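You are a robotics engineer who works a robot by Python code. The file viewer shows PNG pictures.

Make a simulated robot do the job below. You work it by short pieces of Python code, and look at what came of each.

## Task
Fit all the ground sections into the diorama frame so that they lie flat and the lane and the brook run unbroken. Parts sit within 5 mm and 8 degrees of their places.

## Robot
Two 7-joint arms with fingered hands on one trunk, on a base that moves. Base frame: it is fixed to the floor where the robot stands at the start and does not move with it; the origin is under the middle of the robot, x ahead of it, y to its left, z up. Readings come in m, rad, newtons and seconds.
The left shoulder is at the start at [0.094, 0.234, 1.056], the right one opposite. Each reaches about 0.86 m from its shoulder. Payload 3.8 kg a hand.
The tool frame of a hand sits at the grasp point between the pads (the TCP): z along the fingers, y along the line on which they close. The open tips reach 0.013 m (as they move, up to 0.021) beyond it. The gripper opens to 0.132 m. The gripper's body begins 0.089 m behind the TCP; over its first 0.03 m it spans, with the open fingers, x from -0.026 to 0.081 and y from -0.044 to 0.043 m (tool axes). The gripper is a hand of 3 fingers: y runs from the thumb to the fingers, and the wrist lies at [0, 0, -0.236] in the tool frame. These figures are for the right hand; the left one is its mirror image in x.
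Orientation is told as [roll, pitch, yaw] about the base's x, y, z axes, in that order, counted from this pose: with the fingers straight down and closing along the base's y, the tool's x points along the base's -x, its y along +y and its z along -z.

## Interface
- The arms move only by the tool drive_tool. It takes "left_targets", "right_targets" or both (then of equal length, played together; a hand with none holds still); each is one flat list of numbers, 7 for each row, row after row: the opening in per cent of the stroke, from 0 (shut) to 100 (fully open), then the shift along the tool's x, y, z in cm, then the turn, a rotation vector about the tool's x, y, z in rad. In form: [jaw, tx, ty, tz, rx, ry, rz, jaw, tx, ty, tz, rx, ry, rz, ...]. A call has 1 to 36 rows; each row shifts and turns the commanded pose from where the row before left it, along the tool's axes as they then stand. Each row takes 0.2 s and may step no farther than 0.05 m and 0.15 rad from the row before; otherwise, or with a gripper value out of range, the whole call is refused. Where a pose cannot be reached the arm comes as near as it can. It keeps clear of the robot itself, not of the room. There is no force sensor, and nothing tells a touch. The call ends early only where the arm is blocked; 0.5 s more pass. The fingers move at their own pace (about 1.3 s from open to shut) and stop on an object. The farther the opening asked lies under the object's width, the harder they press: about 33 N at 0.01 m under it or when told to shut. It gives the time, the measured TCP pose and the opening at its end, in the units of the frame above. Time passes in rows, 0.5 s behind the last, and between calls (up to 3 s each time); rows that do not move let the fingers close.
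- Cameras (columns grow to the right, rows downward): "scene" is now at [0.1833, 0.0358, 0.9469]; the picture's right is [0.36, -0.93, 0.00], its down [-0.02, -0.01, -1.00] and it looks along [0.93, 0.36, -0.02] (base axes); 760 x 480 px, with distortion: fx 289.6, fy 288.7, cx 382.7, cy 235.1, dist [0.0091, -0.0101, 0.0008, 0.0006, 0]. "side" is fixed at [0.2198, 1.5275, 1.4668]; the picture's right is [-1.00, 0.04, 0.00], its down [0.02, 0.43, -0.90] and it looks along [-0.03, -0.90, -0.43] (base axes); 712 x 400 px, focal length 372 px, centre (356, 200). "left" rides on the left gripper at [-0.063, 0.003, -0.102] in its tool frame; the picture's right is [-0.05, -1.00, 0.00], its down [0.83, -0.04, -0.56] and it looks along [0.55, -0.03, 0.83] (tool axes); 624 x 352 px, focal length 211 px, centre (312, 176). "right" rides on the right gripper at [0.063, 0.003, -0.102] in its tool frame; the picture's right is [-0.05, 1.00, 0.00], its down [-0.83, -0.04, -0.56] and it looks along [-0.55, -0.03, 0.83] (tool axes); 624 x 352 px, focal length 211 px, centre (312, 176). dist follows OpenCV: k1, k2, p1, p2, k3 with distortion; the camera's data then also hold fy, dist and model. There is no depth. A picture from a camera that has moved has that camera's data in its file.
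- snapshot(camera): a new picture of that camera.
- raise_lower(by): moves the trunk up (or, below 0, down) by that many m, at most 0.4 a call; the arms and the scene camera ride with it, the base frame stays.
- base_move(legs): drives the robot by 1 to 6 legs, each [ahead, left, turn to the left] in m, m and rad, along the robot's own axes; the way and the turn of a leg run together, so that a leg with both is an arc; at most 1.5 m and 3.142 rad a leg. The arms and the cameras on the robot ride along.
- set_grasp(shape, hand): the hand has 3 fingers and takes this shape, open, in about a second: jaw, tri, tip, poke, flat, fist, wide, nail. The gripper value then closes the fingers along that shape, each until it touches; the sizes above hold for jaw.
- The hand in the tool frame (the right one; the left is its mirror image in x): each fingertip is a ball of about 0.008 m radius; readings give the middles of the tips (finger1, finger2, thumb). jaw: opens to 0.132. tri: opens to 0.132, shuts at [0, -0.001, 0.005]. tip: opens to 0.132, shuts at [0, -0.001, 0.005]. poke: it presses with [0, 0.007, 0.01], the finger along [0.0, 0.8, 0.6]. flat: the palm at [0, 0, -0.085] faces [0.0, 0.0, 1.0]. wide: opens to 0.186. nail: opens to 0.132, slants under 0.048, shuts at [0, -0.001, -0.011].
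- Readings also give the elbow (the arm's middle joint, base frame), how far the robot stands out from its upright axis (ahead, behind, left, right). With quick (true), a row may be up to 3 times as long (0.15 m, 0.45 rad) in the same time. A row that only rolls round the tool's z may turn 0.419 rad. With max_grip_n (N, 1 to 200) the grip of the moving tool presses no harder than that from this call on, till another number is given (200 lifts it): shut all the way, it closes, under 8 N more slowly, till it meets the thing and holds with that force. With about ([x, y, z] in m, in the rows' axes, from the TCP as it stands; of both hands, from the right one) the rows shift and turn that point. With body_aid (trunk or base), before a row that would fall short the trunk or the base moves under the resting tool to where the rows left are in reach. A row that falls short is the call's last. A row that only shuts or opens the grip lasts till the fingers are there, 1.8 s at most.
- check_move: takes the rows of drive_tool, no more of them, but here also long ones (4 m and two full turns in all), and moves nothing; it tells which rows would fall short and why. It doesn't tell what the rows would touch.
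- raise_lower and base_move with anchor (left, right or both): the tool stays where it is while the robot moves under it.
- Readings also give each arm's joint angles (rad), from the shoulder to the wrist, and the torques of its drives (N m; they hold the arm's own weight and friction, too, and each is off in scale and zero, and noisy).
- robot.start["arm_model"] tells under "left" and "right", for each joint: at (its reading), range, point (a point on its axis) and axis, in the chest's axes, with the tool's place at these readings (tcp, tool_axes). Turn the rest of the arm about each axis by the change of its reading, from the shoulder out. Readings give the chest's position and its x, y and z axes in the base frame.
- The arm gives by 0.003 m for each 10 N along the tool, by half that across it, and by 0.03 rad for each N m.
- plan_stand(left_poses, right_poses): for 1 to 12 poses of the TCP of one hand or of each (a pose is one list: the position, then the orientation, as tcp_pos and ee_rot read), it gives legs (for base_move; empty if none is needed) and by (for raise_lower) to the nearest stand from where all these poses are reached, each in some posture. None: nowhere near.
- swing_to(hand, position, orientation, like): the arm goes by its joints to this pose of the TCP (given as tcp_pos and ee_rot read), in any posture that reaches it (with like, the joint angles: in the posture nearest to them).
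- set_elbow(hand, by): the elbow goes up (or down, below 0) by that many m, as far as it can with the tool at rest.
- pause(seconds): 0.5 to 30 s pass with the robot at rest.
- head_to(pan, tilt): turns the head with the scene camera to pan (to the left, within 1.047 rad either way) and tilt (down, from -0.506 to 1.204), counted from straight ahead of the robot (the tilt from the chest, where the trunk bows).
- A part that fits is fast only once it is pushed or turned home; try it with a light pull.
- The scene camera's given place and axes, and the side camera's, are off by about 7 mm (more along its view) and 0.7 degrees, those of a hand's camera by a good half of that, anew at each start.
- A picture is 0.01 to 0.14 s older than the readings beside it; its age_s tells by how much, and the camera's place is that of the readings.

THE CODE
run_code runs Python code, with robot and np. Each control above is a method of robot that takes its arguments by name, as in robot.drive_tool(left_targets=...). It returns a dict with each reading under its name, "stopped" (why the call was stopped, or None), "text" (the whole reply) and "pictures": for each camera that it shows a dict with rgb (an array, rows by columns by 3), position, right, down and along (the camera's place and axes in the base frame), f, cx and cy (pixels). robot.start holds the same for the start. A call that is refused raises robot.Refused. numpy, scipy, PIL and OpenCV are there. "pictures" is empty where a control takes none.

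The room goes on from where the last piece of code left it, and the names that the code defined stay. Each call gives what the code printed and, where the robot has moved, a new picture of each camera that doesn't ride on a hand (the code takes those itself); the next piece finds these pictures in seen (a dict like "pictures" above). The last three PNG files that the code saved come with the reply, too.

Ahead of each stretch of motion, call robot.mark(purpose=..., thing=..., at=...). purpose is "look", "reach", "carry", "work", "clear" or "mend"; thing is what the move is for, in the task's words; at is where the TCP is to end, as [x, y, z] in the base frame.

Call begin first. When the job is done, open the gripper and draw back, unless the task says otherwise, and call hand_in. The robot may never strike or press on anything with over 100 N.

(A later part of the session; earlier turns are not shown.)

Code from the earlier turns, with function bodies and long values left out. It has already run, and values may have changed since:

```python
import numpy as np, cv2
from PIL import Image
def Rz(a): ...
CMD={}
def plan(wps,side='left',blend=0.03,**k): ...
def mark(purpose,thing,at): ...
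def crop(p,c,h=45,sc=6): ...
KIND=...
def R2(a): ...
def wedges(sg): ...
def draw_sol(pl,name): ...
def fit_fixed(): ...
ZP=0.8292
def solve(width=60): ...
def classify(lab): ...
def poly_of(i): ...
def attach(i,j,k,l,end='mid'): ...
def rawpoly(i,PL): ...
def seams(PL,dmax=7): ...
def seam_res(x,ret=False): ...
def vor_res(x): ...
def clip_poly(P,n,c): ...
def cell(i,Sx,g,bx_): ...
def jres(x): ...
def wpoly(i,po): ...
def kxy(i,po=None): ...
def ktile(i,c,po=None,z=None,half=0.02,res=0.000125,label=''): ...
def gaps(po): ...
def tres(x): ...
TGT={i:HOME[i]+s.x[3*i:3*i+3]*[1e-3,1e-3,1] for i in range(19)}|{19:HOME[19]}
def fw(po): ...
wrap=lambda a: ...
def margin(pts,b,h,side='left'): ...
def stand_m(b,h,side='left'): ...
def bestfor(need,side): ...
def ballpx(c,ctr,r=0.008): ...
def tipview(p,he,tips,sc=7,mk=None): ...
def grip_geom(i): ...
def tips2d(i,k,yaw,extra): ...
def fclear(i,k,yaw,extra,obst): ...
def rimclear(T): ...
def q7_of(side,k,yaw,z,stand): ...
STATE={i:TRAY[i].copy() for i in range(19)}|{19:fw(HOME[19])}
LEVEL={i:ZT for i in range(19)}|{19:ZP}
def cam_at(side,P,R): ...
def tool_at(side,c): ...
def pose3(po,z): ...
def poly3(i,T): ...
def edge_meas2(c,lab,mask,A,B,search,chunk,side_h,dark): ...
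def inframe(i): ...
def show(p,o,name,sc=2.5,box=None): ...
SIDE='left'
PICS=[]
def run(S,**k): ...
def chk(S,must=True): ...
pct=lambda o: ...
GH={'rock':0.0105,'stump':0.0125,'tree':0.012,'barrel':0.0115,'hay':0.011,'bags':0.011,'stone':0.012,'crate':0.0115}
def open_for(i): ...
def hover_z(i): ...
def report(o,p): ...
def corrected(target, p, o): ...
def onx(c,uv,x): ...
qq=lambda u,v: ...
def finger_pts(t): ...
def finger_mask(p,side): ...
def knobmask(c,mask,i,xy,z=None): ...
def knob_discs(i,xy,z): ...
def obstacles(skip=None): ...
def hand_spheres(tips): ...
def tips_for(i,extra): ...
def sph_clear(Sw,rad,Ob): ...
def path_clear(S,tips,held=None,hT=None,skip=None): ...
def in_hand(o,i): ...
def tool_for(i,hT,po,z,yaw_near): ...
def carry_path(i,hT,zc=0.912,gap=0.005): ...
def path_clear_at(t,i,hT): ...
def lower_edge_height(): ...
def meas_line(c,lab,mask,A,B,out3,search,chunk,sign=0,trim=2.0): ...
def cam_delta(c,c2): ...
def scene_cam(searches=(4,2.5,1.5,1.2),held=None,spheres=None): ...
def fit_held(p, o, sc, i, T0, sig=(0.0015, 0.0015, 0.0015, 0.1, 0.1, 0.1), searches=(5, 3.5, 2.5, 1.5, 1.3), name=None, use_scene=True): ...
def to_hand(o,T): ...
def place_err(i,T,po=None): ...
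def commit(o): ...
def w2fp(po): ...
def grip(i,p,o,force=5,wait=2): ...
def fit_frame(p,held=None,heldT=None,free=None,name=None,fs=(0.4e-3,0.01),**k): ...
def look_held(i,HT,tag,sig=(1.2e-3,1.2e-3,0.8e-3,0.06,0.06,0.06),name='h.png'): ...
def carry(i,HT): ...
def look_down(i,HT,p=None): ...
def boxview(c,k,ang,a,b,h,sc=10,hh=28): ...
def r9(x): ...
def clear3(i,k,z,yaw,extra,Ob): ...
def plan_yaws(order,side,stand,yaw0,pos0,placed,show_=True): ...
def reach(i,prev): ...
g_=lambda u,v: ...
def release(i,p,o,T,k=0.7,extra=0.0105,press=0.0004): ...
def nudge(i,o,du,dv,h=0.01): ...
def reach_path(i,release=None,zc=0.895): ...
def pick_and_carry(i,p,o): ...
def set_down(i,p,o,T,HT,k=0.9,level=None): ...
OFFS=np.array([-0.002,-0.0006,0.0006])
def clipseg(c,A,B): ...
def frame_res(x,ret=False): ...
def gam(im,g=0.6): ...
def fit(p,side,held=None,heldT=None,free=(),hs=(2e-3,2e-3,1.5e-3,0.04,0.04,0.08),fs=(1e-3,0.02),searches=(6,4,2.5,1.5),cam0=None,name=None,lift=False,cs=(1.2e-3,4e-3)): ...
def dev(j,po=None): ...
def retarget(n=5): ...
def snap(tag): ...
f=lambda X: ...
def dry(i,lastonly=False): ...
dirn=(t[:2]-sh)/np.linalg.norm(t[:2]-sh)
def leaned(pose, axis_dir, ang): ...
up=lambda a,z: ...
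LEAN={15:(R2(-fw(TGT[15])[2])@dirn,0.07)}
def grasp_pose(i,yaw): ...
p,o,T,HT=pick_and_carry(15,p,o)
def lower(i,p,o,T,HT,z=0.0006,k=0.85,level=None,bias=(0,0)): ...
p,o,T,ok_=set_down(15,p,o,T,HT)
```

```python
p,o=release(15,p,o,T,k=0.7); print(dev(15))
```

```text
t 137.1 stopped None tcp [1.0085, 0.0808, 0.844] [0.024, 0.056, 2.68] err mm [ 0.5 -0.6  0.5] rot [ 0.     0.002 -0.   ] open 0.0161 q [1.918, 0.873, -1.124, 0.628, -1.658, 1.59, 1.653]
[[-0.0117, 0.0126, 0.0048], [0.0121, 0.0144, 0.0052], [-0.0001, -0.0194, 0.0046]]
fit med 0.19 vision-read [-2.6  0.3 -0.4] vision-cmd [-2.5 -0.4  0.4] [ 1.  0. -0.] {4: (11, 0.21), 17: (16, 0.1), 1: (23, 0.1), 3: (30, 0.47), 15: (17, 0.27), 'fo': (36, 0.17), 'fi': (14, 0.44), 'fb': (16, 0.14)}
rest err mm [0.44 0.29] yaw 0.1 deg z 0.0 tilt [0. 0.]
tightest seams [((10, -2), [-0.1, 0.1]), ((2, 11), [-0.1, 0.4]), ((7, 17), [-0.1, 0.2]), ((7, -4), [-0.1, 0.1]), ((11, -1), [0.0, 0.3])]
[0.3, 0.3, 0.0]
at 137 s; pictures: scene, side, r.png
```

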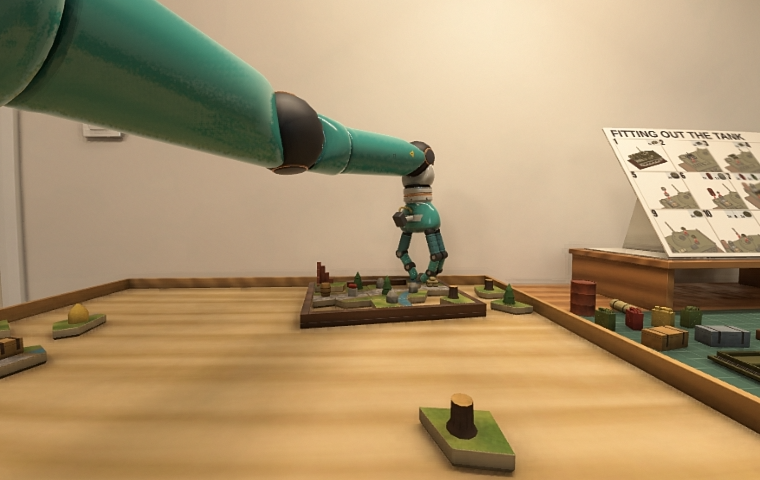

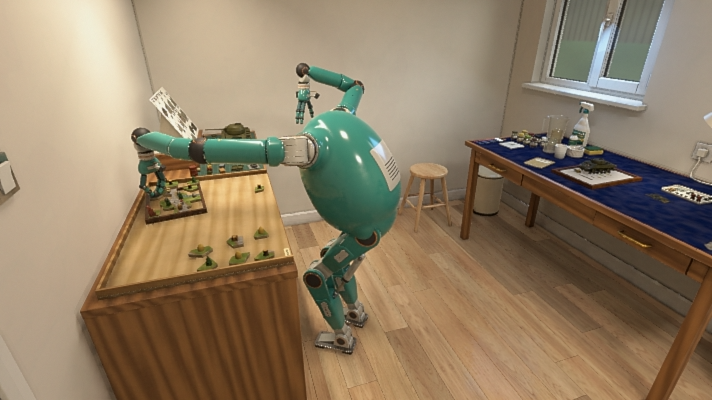

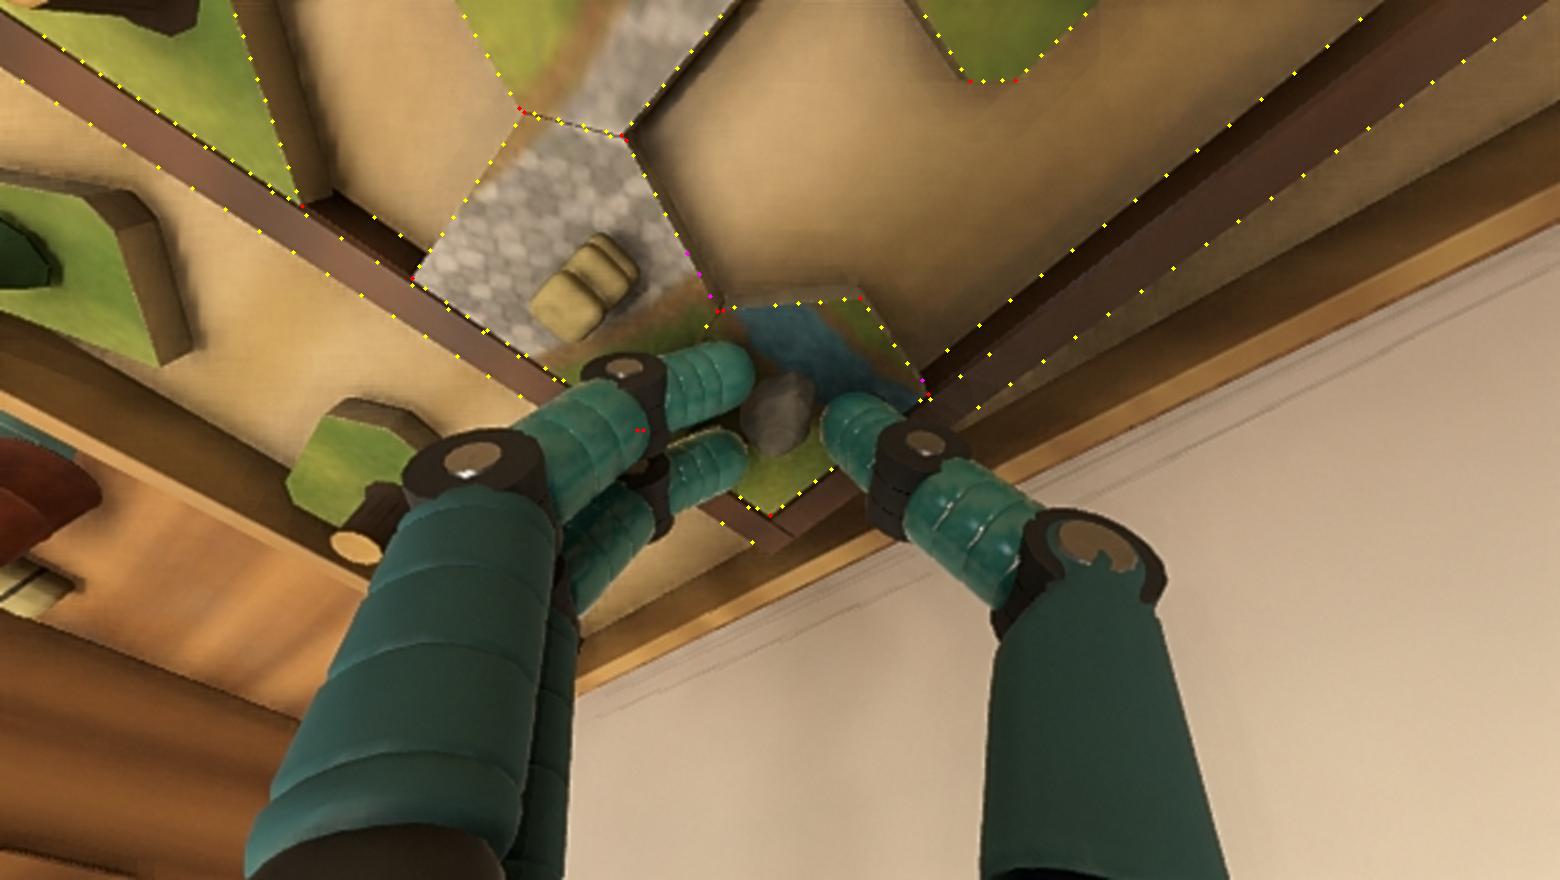

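```python
lower.__defaults__=(0.0001,0.85,None,(0,0))
i=14
p,o=reach(14,15)
```

```text
reach rows 7 z 0.895 clear 9.7
t 138.9 stopped None tcp [0.9081, -0.0693, 0.876] [0.003, 0.0, 2.047] err mm [-0.5 -0.6  1.3] rot [-0.001  0.003 -0.002] open 0.025 q [2.012, 0.707, -1.148, 0.895, -1.637, 1.709, 1.471]
fit med 0.52 vision-read [-1.9  0.5 -2. ] vision-cmd [-2.6 -0.5 -0.8] [-2.  1. -1.] {1: (20, 0.44), 3: (23, 0.52), 15: (15, 0.53), 13: (17, 1.25), 14: (18, 1.16), 'fo': (16, 0.38)}
section off by [-0.1  0.1  6.9]
at 139 s; pictures: scene, side, f.png, k.png
```

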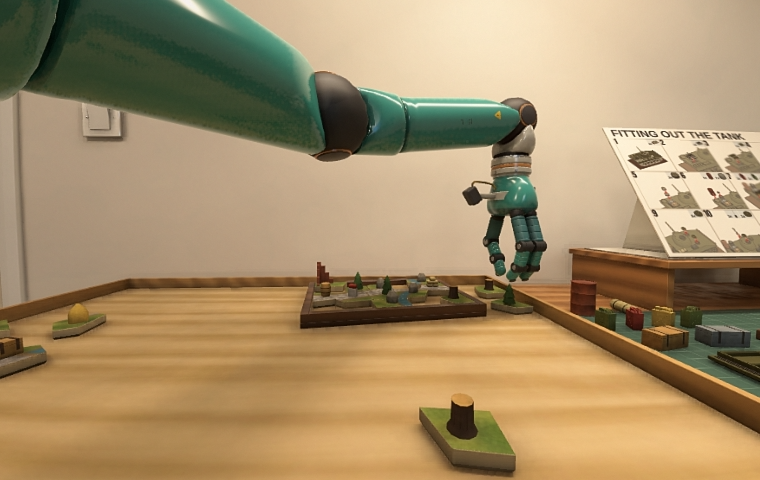

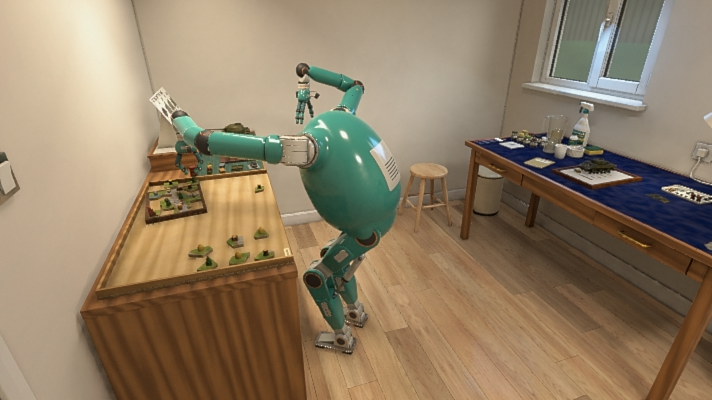

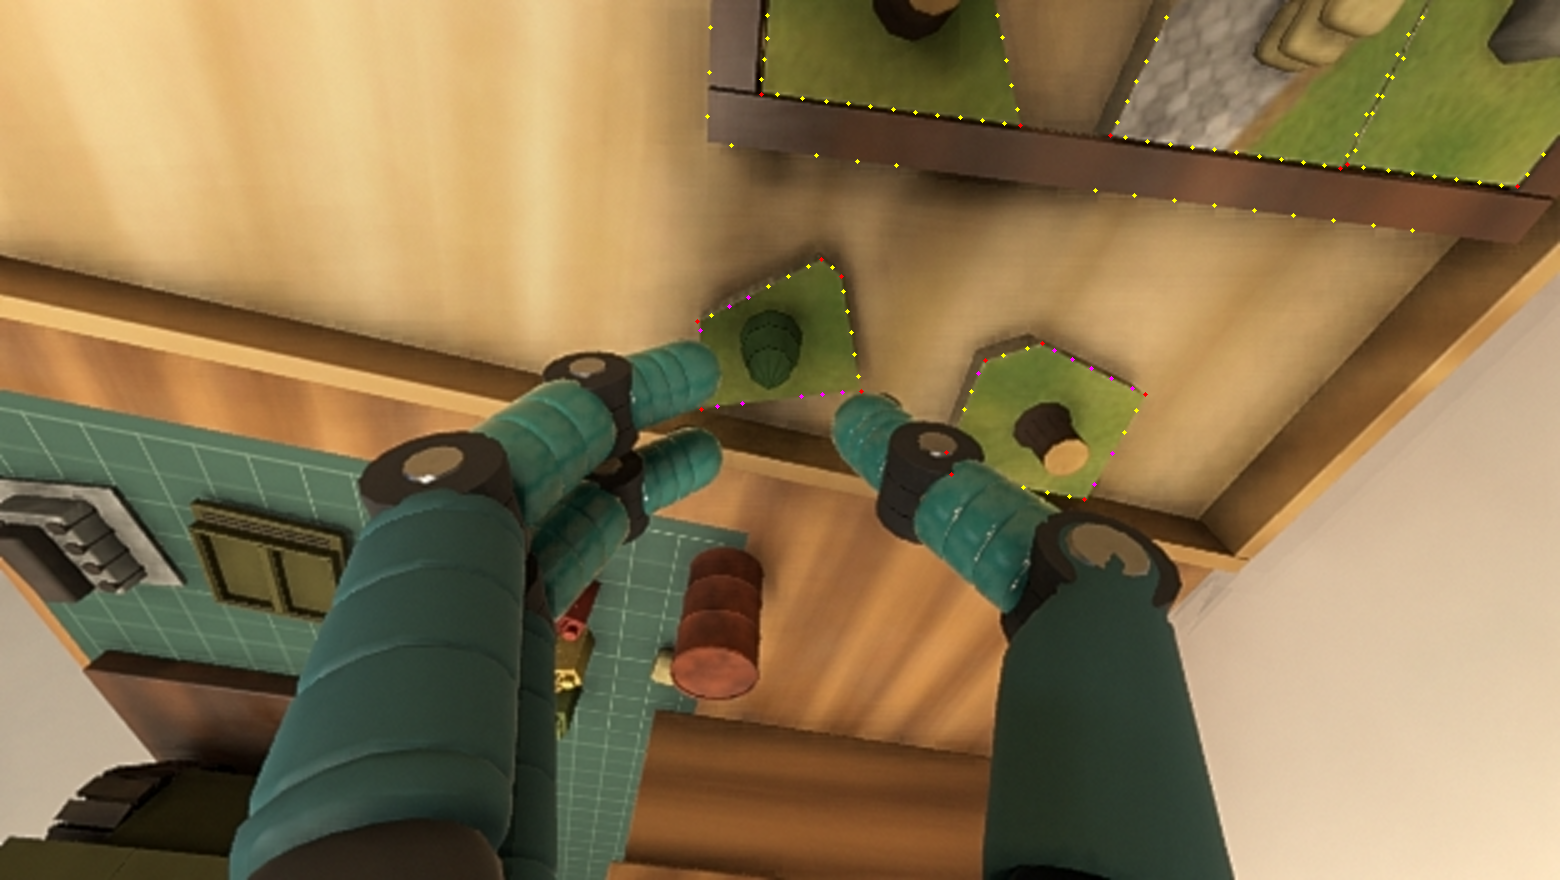

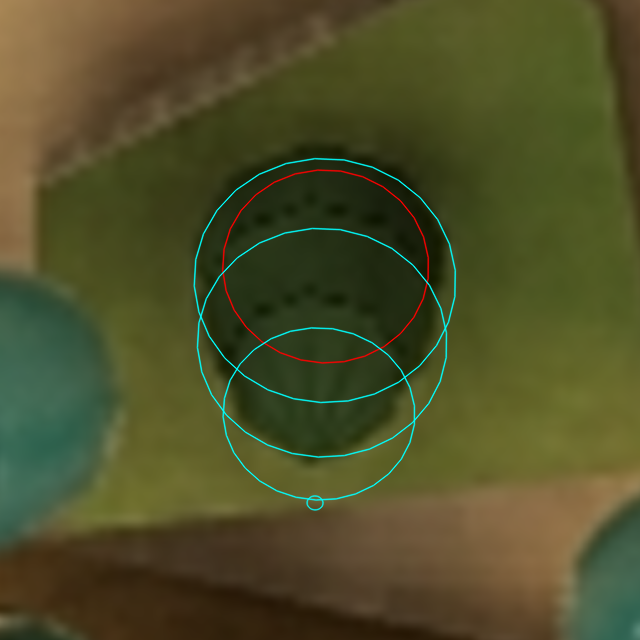

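```python
nudge(14,o,-4,-6,h=0.003); GH['tree']=0.0105
p,o,T,HT=pick_and_carry(14,p,o)
```

```text
handle shift [-0.5  0.3]
t 141.4 stopped None tcp [0.9092, -0.0679, 0.8377] [-0.005, 0.004, 2.051] err mm [0.6 0.6 0.7] rot [-0.003 -0.005  0.001] open 0.0065 q [1.951, 0.709, -1.161, 0.932, -1.658, 1.644, 1.491]
[[-0.0118, 0.0103, 0.004], [0.0126, 0.0111, 0.0049], [-0.0003, -0.0136, 0.0046]]
fit med 0.47 vision-read [-1.9  0.3 -0.6] vision-cmd [-2.5  0.4 -0.9] [-2. -5.  2.] {1: (25, 0.27), 3: (24, 0.39), 15: (5, 0.44), 13: (16, 0.92), 14: (9, 0.67), 'fo': (17, 0.62), 'fi': (2, 0.59)}
moved [  0.5   0.7 -18.8] handle in tool [ 0.2  2.4 14.8]
carry rows 14 z 0.912 clear 30.3 21.2
t 144.5 stopped None tcp [0.9868, 0.1336, 0.8599] [-0.006, 0.004, -2.881] err mm [-1.5 -0.2  0.3] rot [ 0.001 -0.001  0.002] open 0.0067 q [1.88, 1.037, -1.117, 0.846, -1.641, 1.679, 2.428]
[[-0.0118, 0.0102, 0.0054], [0.0126, 0.0111, 0.0049], [-0.0003, -0.0136, 0.0046]]
fit med 0.26 vision-read [-2.5  0.5 -1. ] vision-cmd [-3.7 -0.1 -1.2] [ 2.  1. -0.] {4: (34, 0.16), 19: (18, 0.29), 2: (28, 0.29), 5: (6, 0.08), 16: (14, 0.08), 17: (21, 0.26), 6: (2, 0.14), 3: (42, 0.46), 15: (11, 0.33), 14: (9, 0.17), 'fo': (23, 0.22), 'fi': (15, 0.35), 'fb': (10, 0.36)}
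held d [ -0.1  -0.4   0.8  25.2 -59.4 -25.8  -0.    0.3   0.1] sd [ 0.3  0.3  0.6 26.1 21.4 11.6] n [13, 5] med [0.4, 0.41] tilt deg [-3.4 -1.5]
err mm [-0.57  0.78] yaw -1.5 deg z 15.5 tilt [-3.4 -1.5]
at 145 s; pictures: scene, side, f.png, h.png
```

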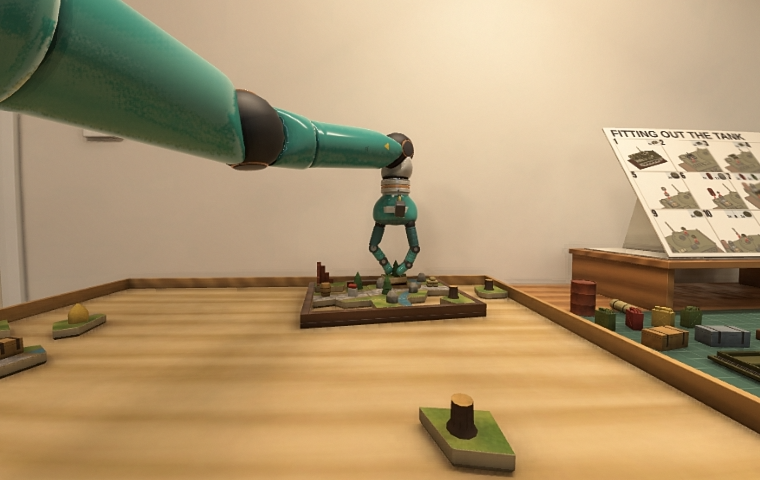

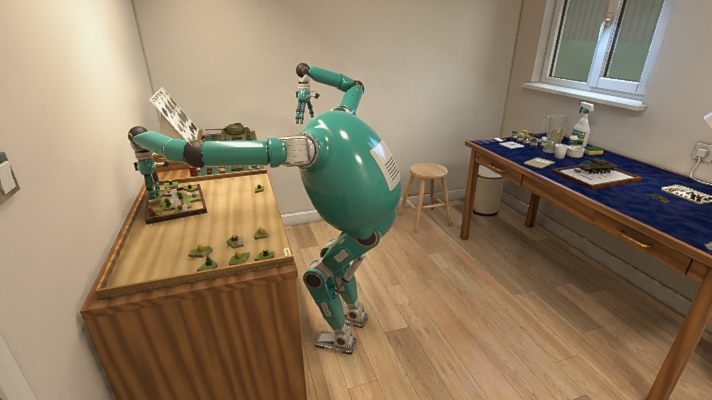

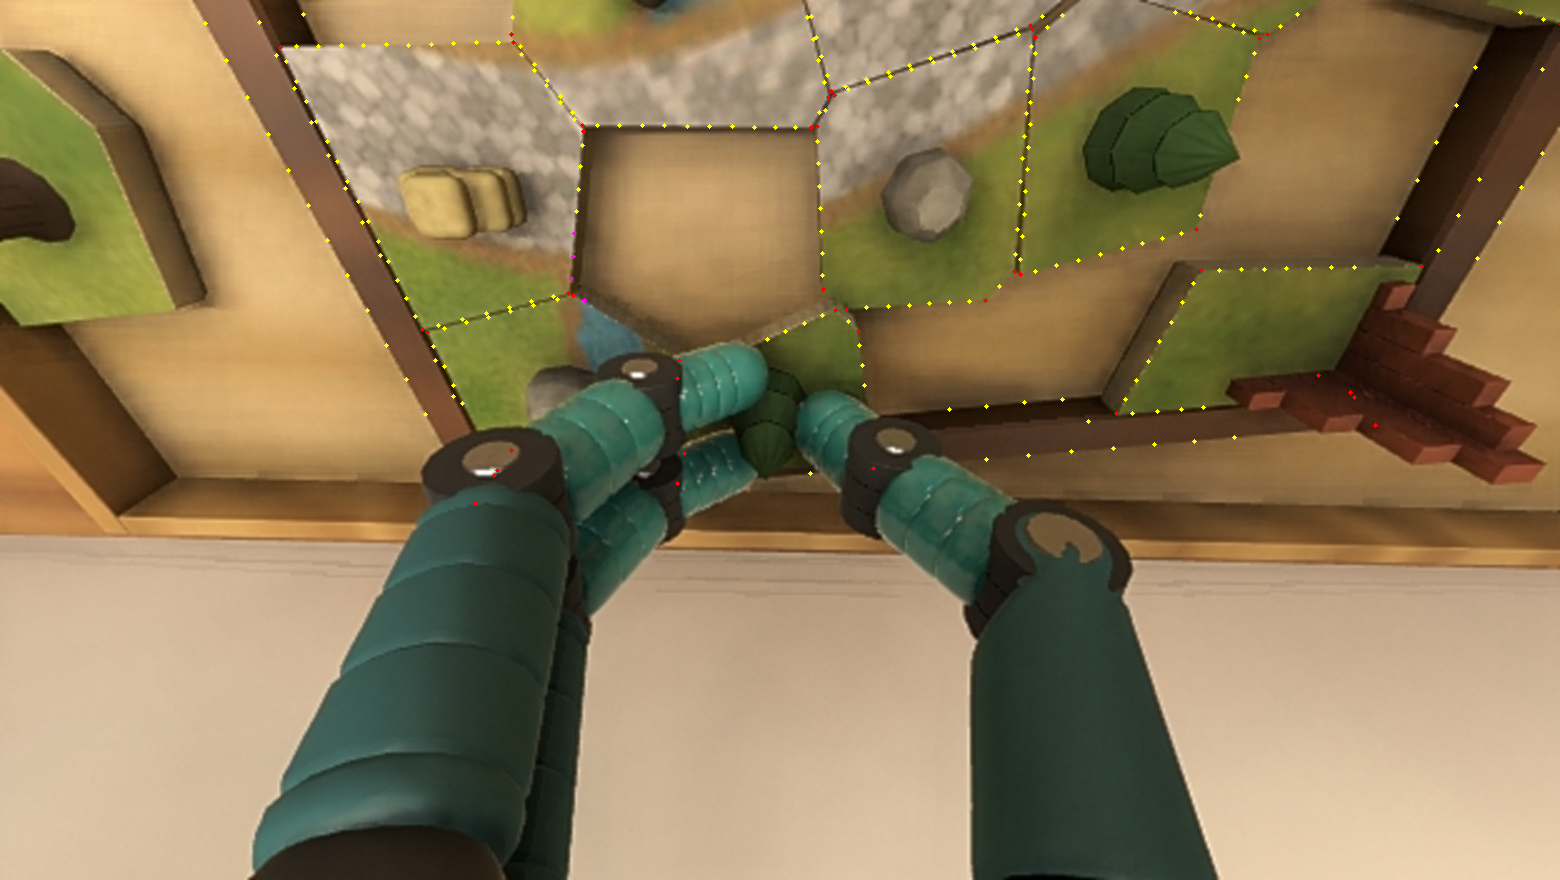

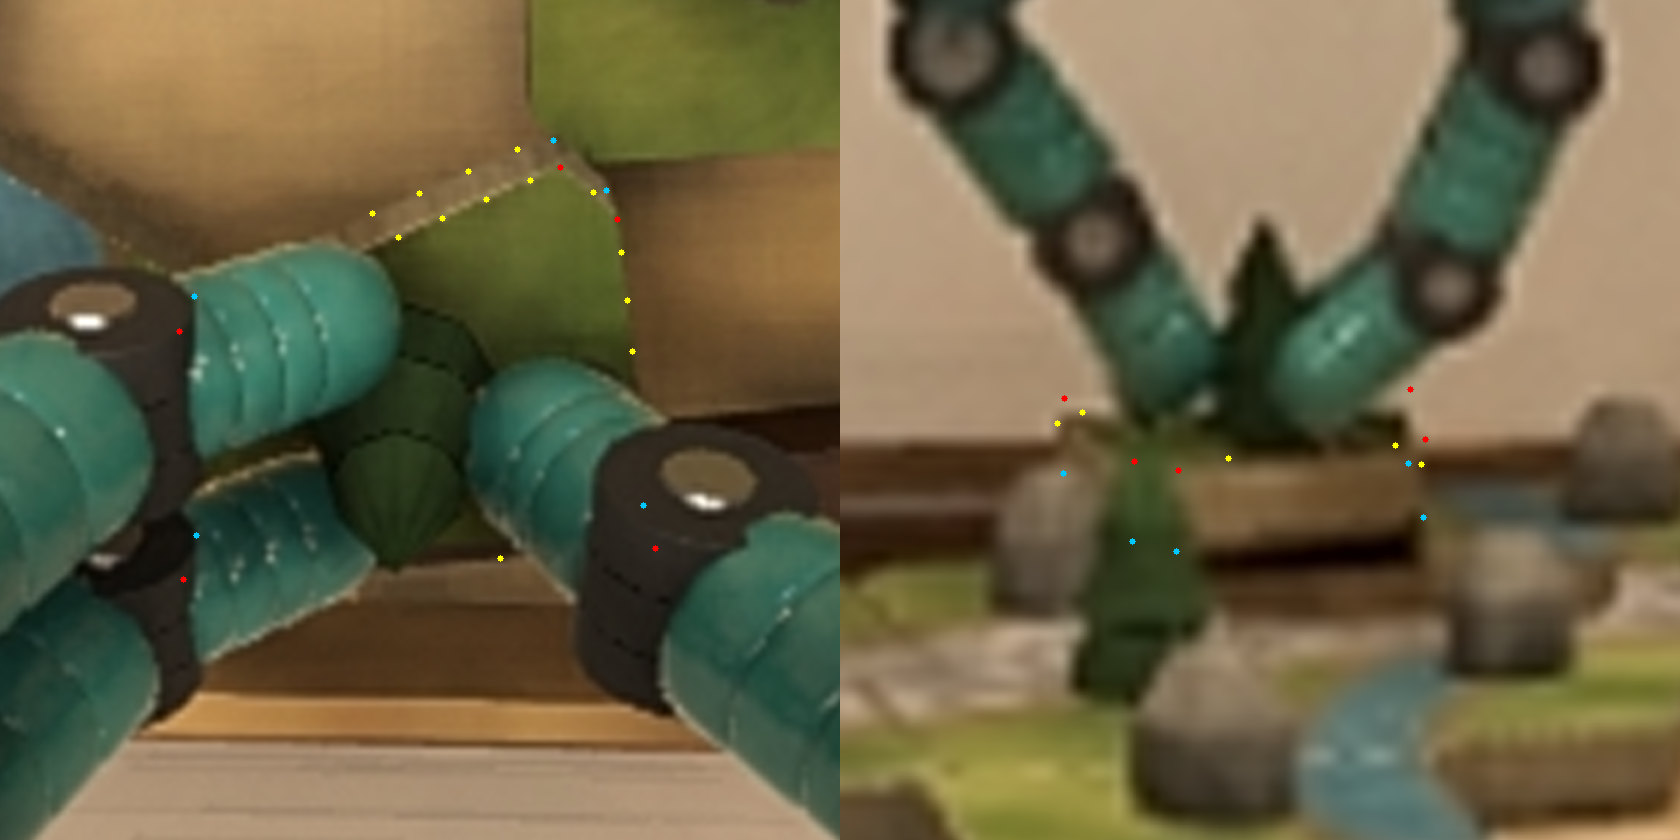

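```python
pg=[a for a in PICS if a['tag']=='grip14'][-1]
A_=crop(pg,(310,160),45,9); B_=crop(p,(310,160),45,9)
for im in (A_,B_):
    pass
A_=A_.copy();B_=B_.copy()
for im in (A_,B_):
    for x in range(0,810,90): im[:,x]=(im[:,x]*0.5+127).astype(np.uint8); im[x,:]=(im[x,:]*0.5+127).astype(np.uint8)
Image.fromarray(np.hstack([A_,B_])).save('z.png')
HTg=in_hand(pg['fit'],14)
sc=scene_cam(held=14); T0=(o['P']+o['R']@HTg[0],o['R']@HTg[1])
T2,sd_=fit_held(p,o,sc,14,T0,sig=(0.6e-3,0.6e-3,0.5e-3,0.012,0.012,0.04),name='h.png'); print(place_err(14,T2))
```

```text
held d [  0.4  -0.   -0.2  -7.6   3.  -23.8  -0.    0.1  -0.1] sd [ 0.2  0.2  0.4 10.1  9.2  9.1] n [13, 2] med [0.4, 0.47] tilt deg [0.2 0.3]
err mm [-0.98  0.87] yaw -1.4 deg z 14.1 tilt [0.2 0.3]
at 145 s; pictures: z.png, h.png
```

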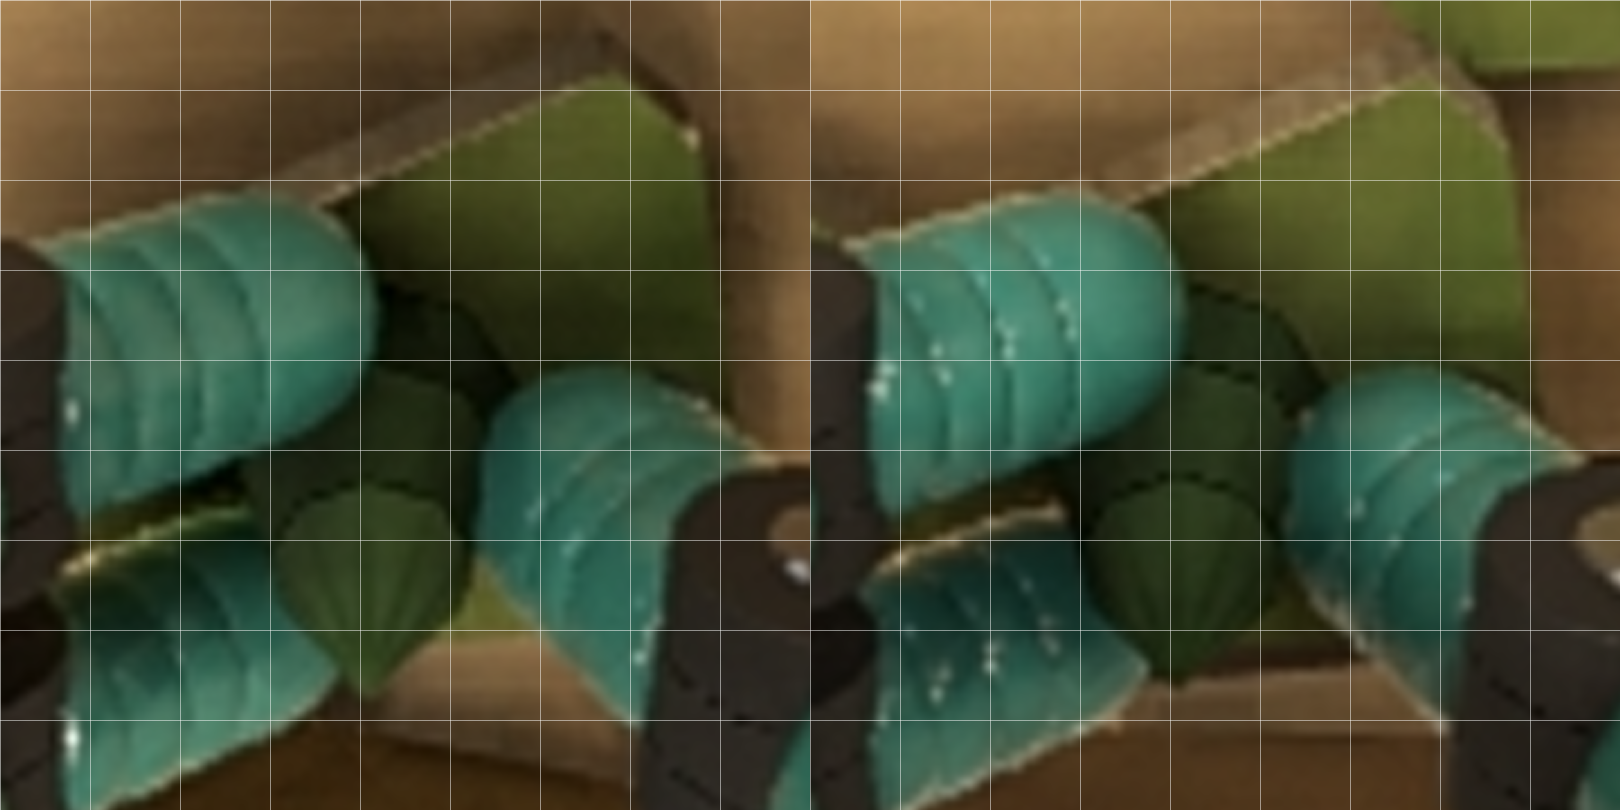

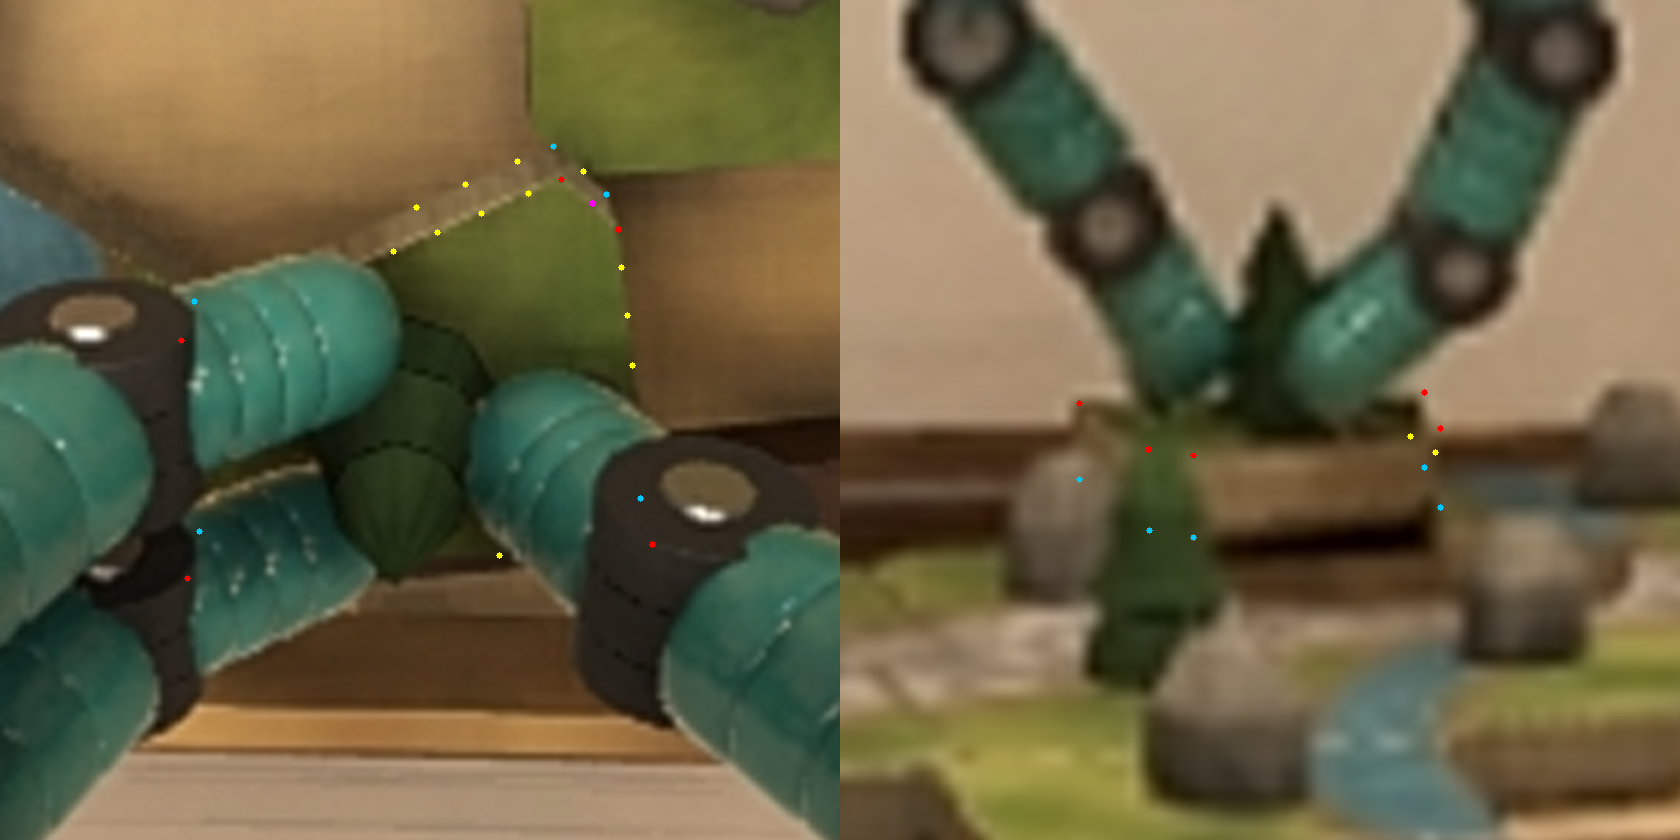

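```python
T=(T2[0],Rz(0.008)@T2[1]); HT=to_hand(o,T)
p,o,T,ok_=set_down(14,p,o,T,HT); print(dev(14))
```

```text
tightest seams [((7, 17), [-0.1, 0.4]), ((10, -2), [-0.1, 0.0]), ((7, -4), [-0.0, -0.0]), ((2, 11), [-0.0, 0.4]), ((8, -2), [0.1, 0.7])]
t 145.8 stopped None tcp [0.9893, 0.1336, 0.8464] [-0.007, 0.003, -2.867] err mm [-0.2  0.4  0.8] rot [0.002 0.    0.001] open 0.0051 q [1.861, 1.025, -1.119, 0.833, -1.644, 1.655, 2.435]
[[-0.0124, 0.0103, 0.0054], [0.0121, 0.0108, 0.0055], [-0.0003, -0.0136, 0.0046]]
fit med 0.33 vision-read [-2.7 -0.5 -0.4] vision-cmd [-2.9 -0.1 -0.2] [ 2.  0. -1.] {4: (40, 0.34), 19: (21, 0.63), 2: (28, 0.27), 5: (3, 0.22), 16: (13, 0.06), 17: (21, 0.39), 3: (47, 0.35), 15: (12, 0.38), 14: (8, 0.38), 'fo': (25, 0.24), 'fi': (13, 0.38), 'fb': (9, 0.69)}
in hand [-0.1 -0.2  0.  -2.9 -1.3 -5.7] err mm [ 0.51 -0.07] yaw 0.3 deg z 1.1 tilt [0.2 0.5] others {15: [0.0, -0.2, -3.2]}
t 146.9 stopped None tcp [0.9898, 0.1337, 0.8446] [-0.007, 0.003, -2.867] err mm [0.7 0.6 0.5] rot [0.002 0.    0.001] open 0.0146 q [1.857, 1.025, -1.119, 0.833, -1.644, 1.651, 2.436]
[[-0.0118, 0.0158, 0.0057], [0.0118, 0.0165, 0.0058], [-0.0002, -0.0178, 0.005]]
fit med 0.31 vision-read [-2.7 -0.2 -0.7] vision-cmd [-2.6 -0.2 -0.7] [ 2.  0. -1.] {4: (40, 0.28), 19: (21, 0.47), 2: (29, 0.34), 5: (3, 0.17), 16: (13, 0.06), 17: (22, 0.25), 3: (48, 0.38), 15: (12, 0.27), 14: (10, 0.38), 'fo': (24, 0.33), 'fi': (11, 0.41), 'fb': (8, 0.91)}
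rest err mm [0.89 0.15] yaw 0.4 deg z 0.0 tilt [0. 0.]
tightest seams [((7, 17), [-0.1, 0.3]), ((10, -2), [-0.1, 0.0]), ((7, -4), [-0.1, -0.0]), ((2, 11), [0.0, 0.4]), ((8, -2), [0.1, 0.7])]
[0.7, 0.1, 0.4]
at 147 s; pictures: scene, side, f.png, r.png
```

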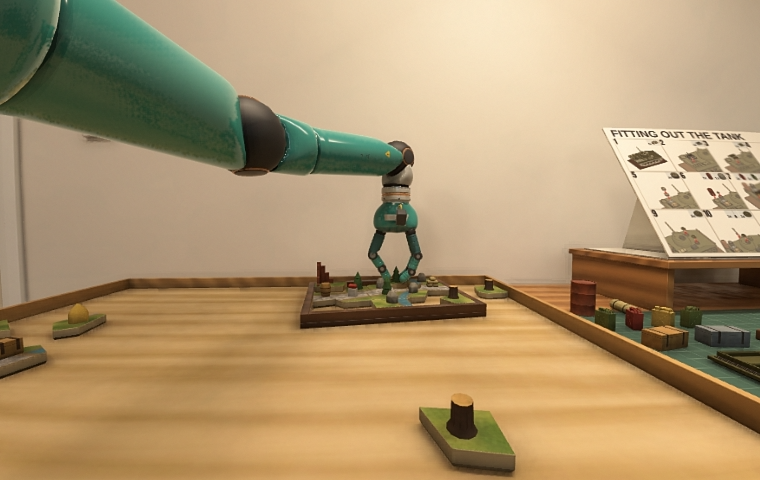

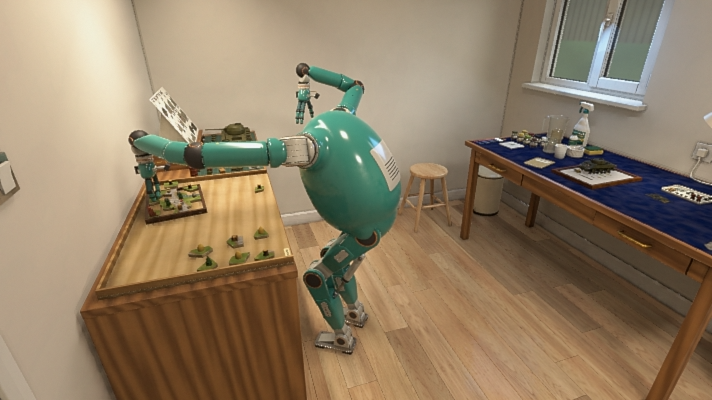

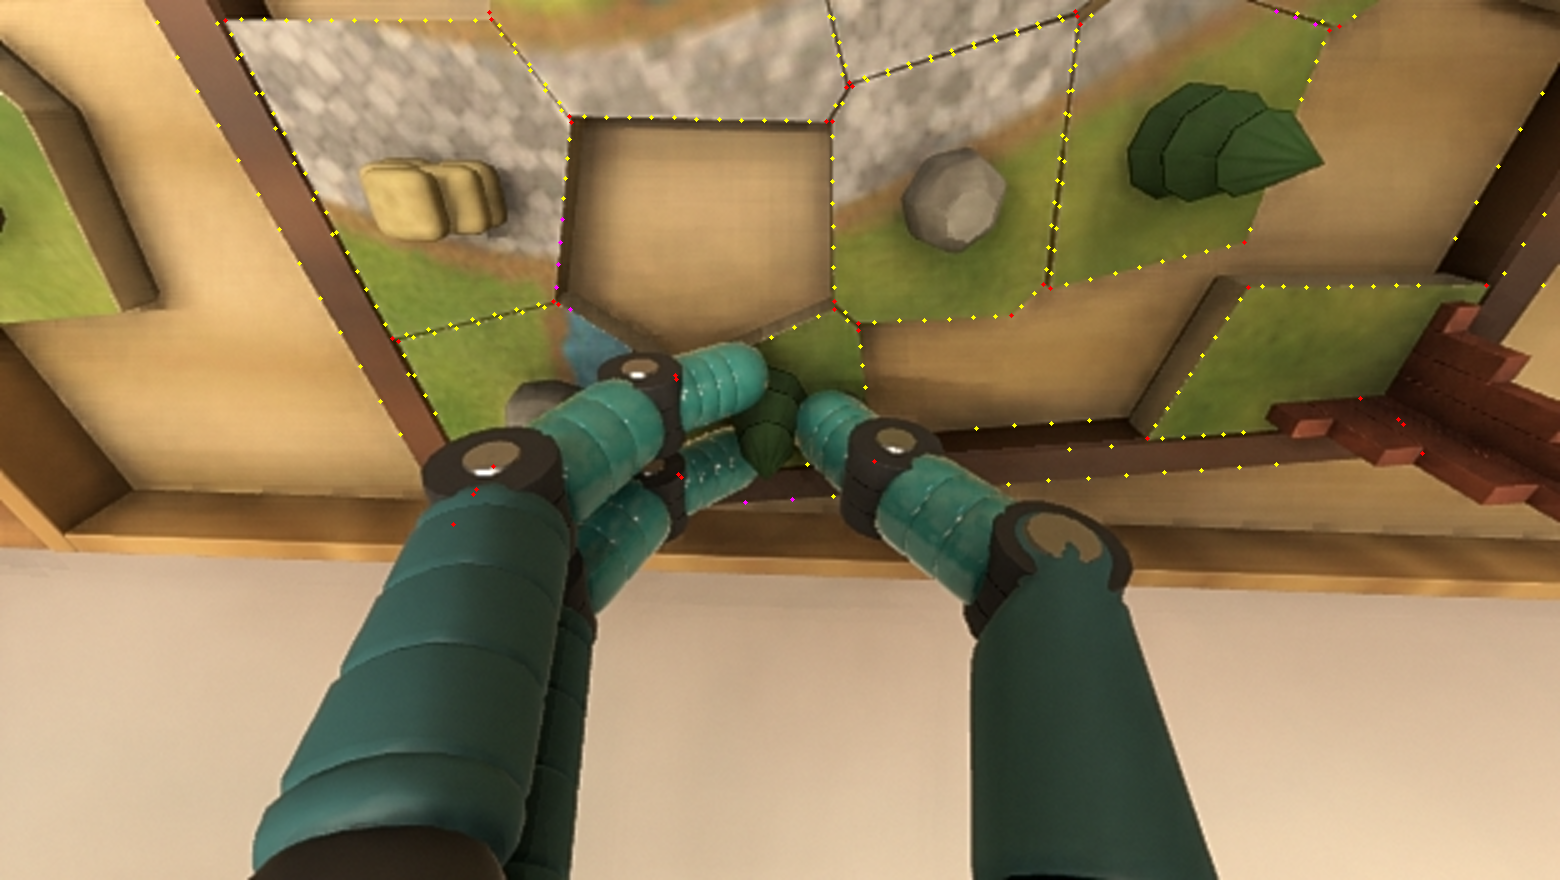

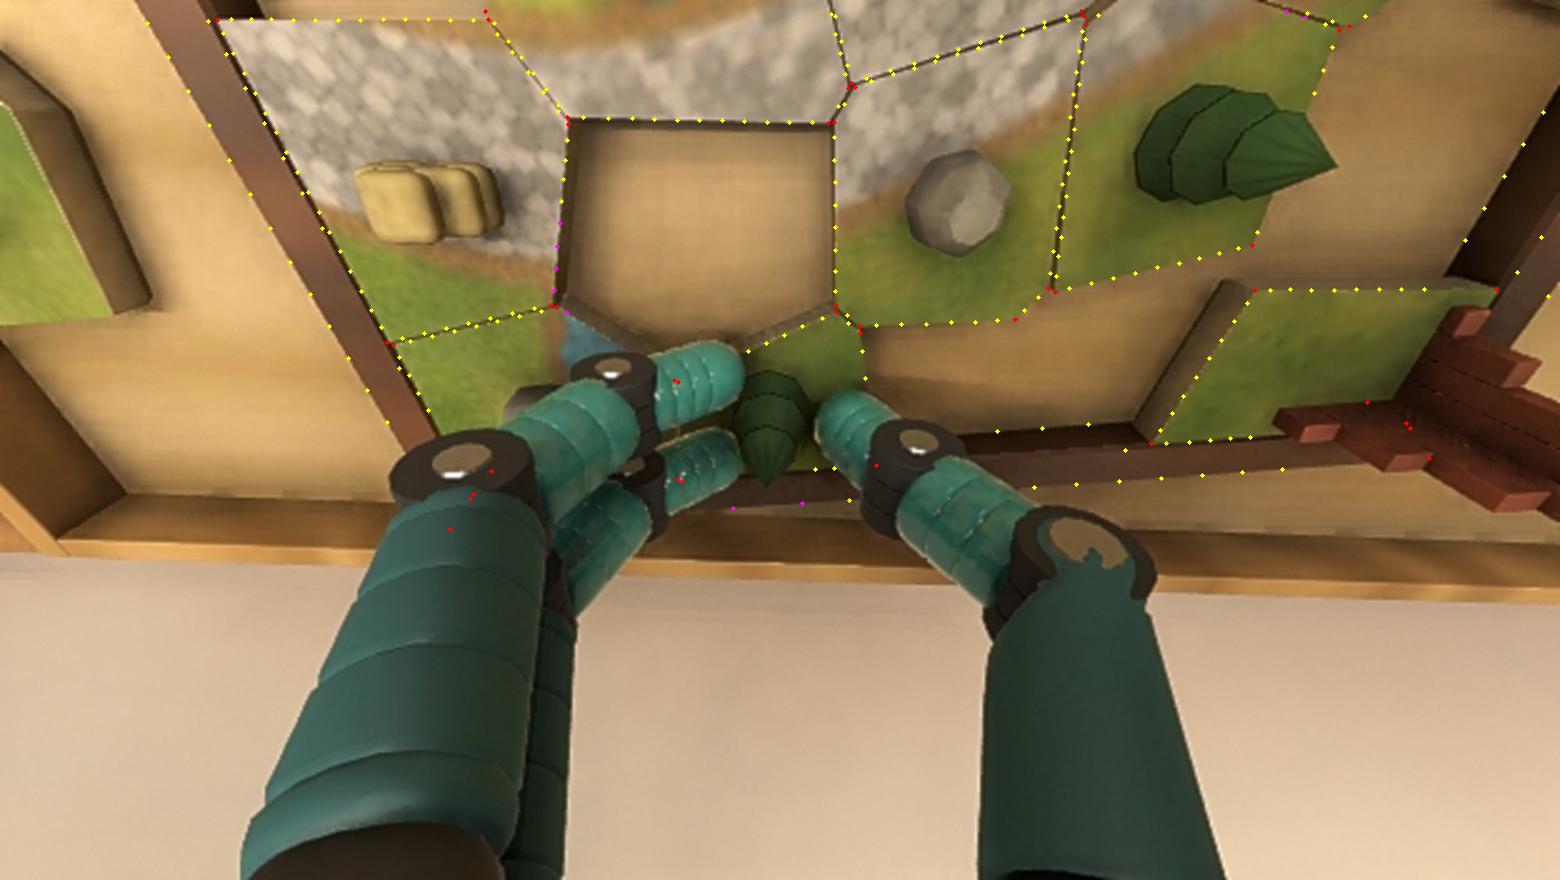

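```python
i=18
p,o=reach(18,14)
```

```text
reach rows 13 z 0.895 clear 7.4
t 149.9 stopped None tcp [0.5972, 0.0172, 0.8622] [0.004, 0.003, 1.982] err mm [0.4 0.7 0.5] rot [-0.004  0.002 -0.002] open 0.0234 q [1.878, 1.079, -1.065, 2.384, -1.428, 1.66, 2.52]
fit med 0.28 vision-read [-2.   0.6 -0.4] vision-cmd [-0.9  1.3 -0.3] [-4.  4. -1.] {17: (2, 0.66), 0: (7, 1.27), 1: (12, 0.33), 18: (16, 0.15), 'fo': (15, 0.16), 'fi': (3, 0.49)}
section off by [-0.6 -0.7  1.4]
at 150 s; pictures: scene, side, f.png, k.png
```

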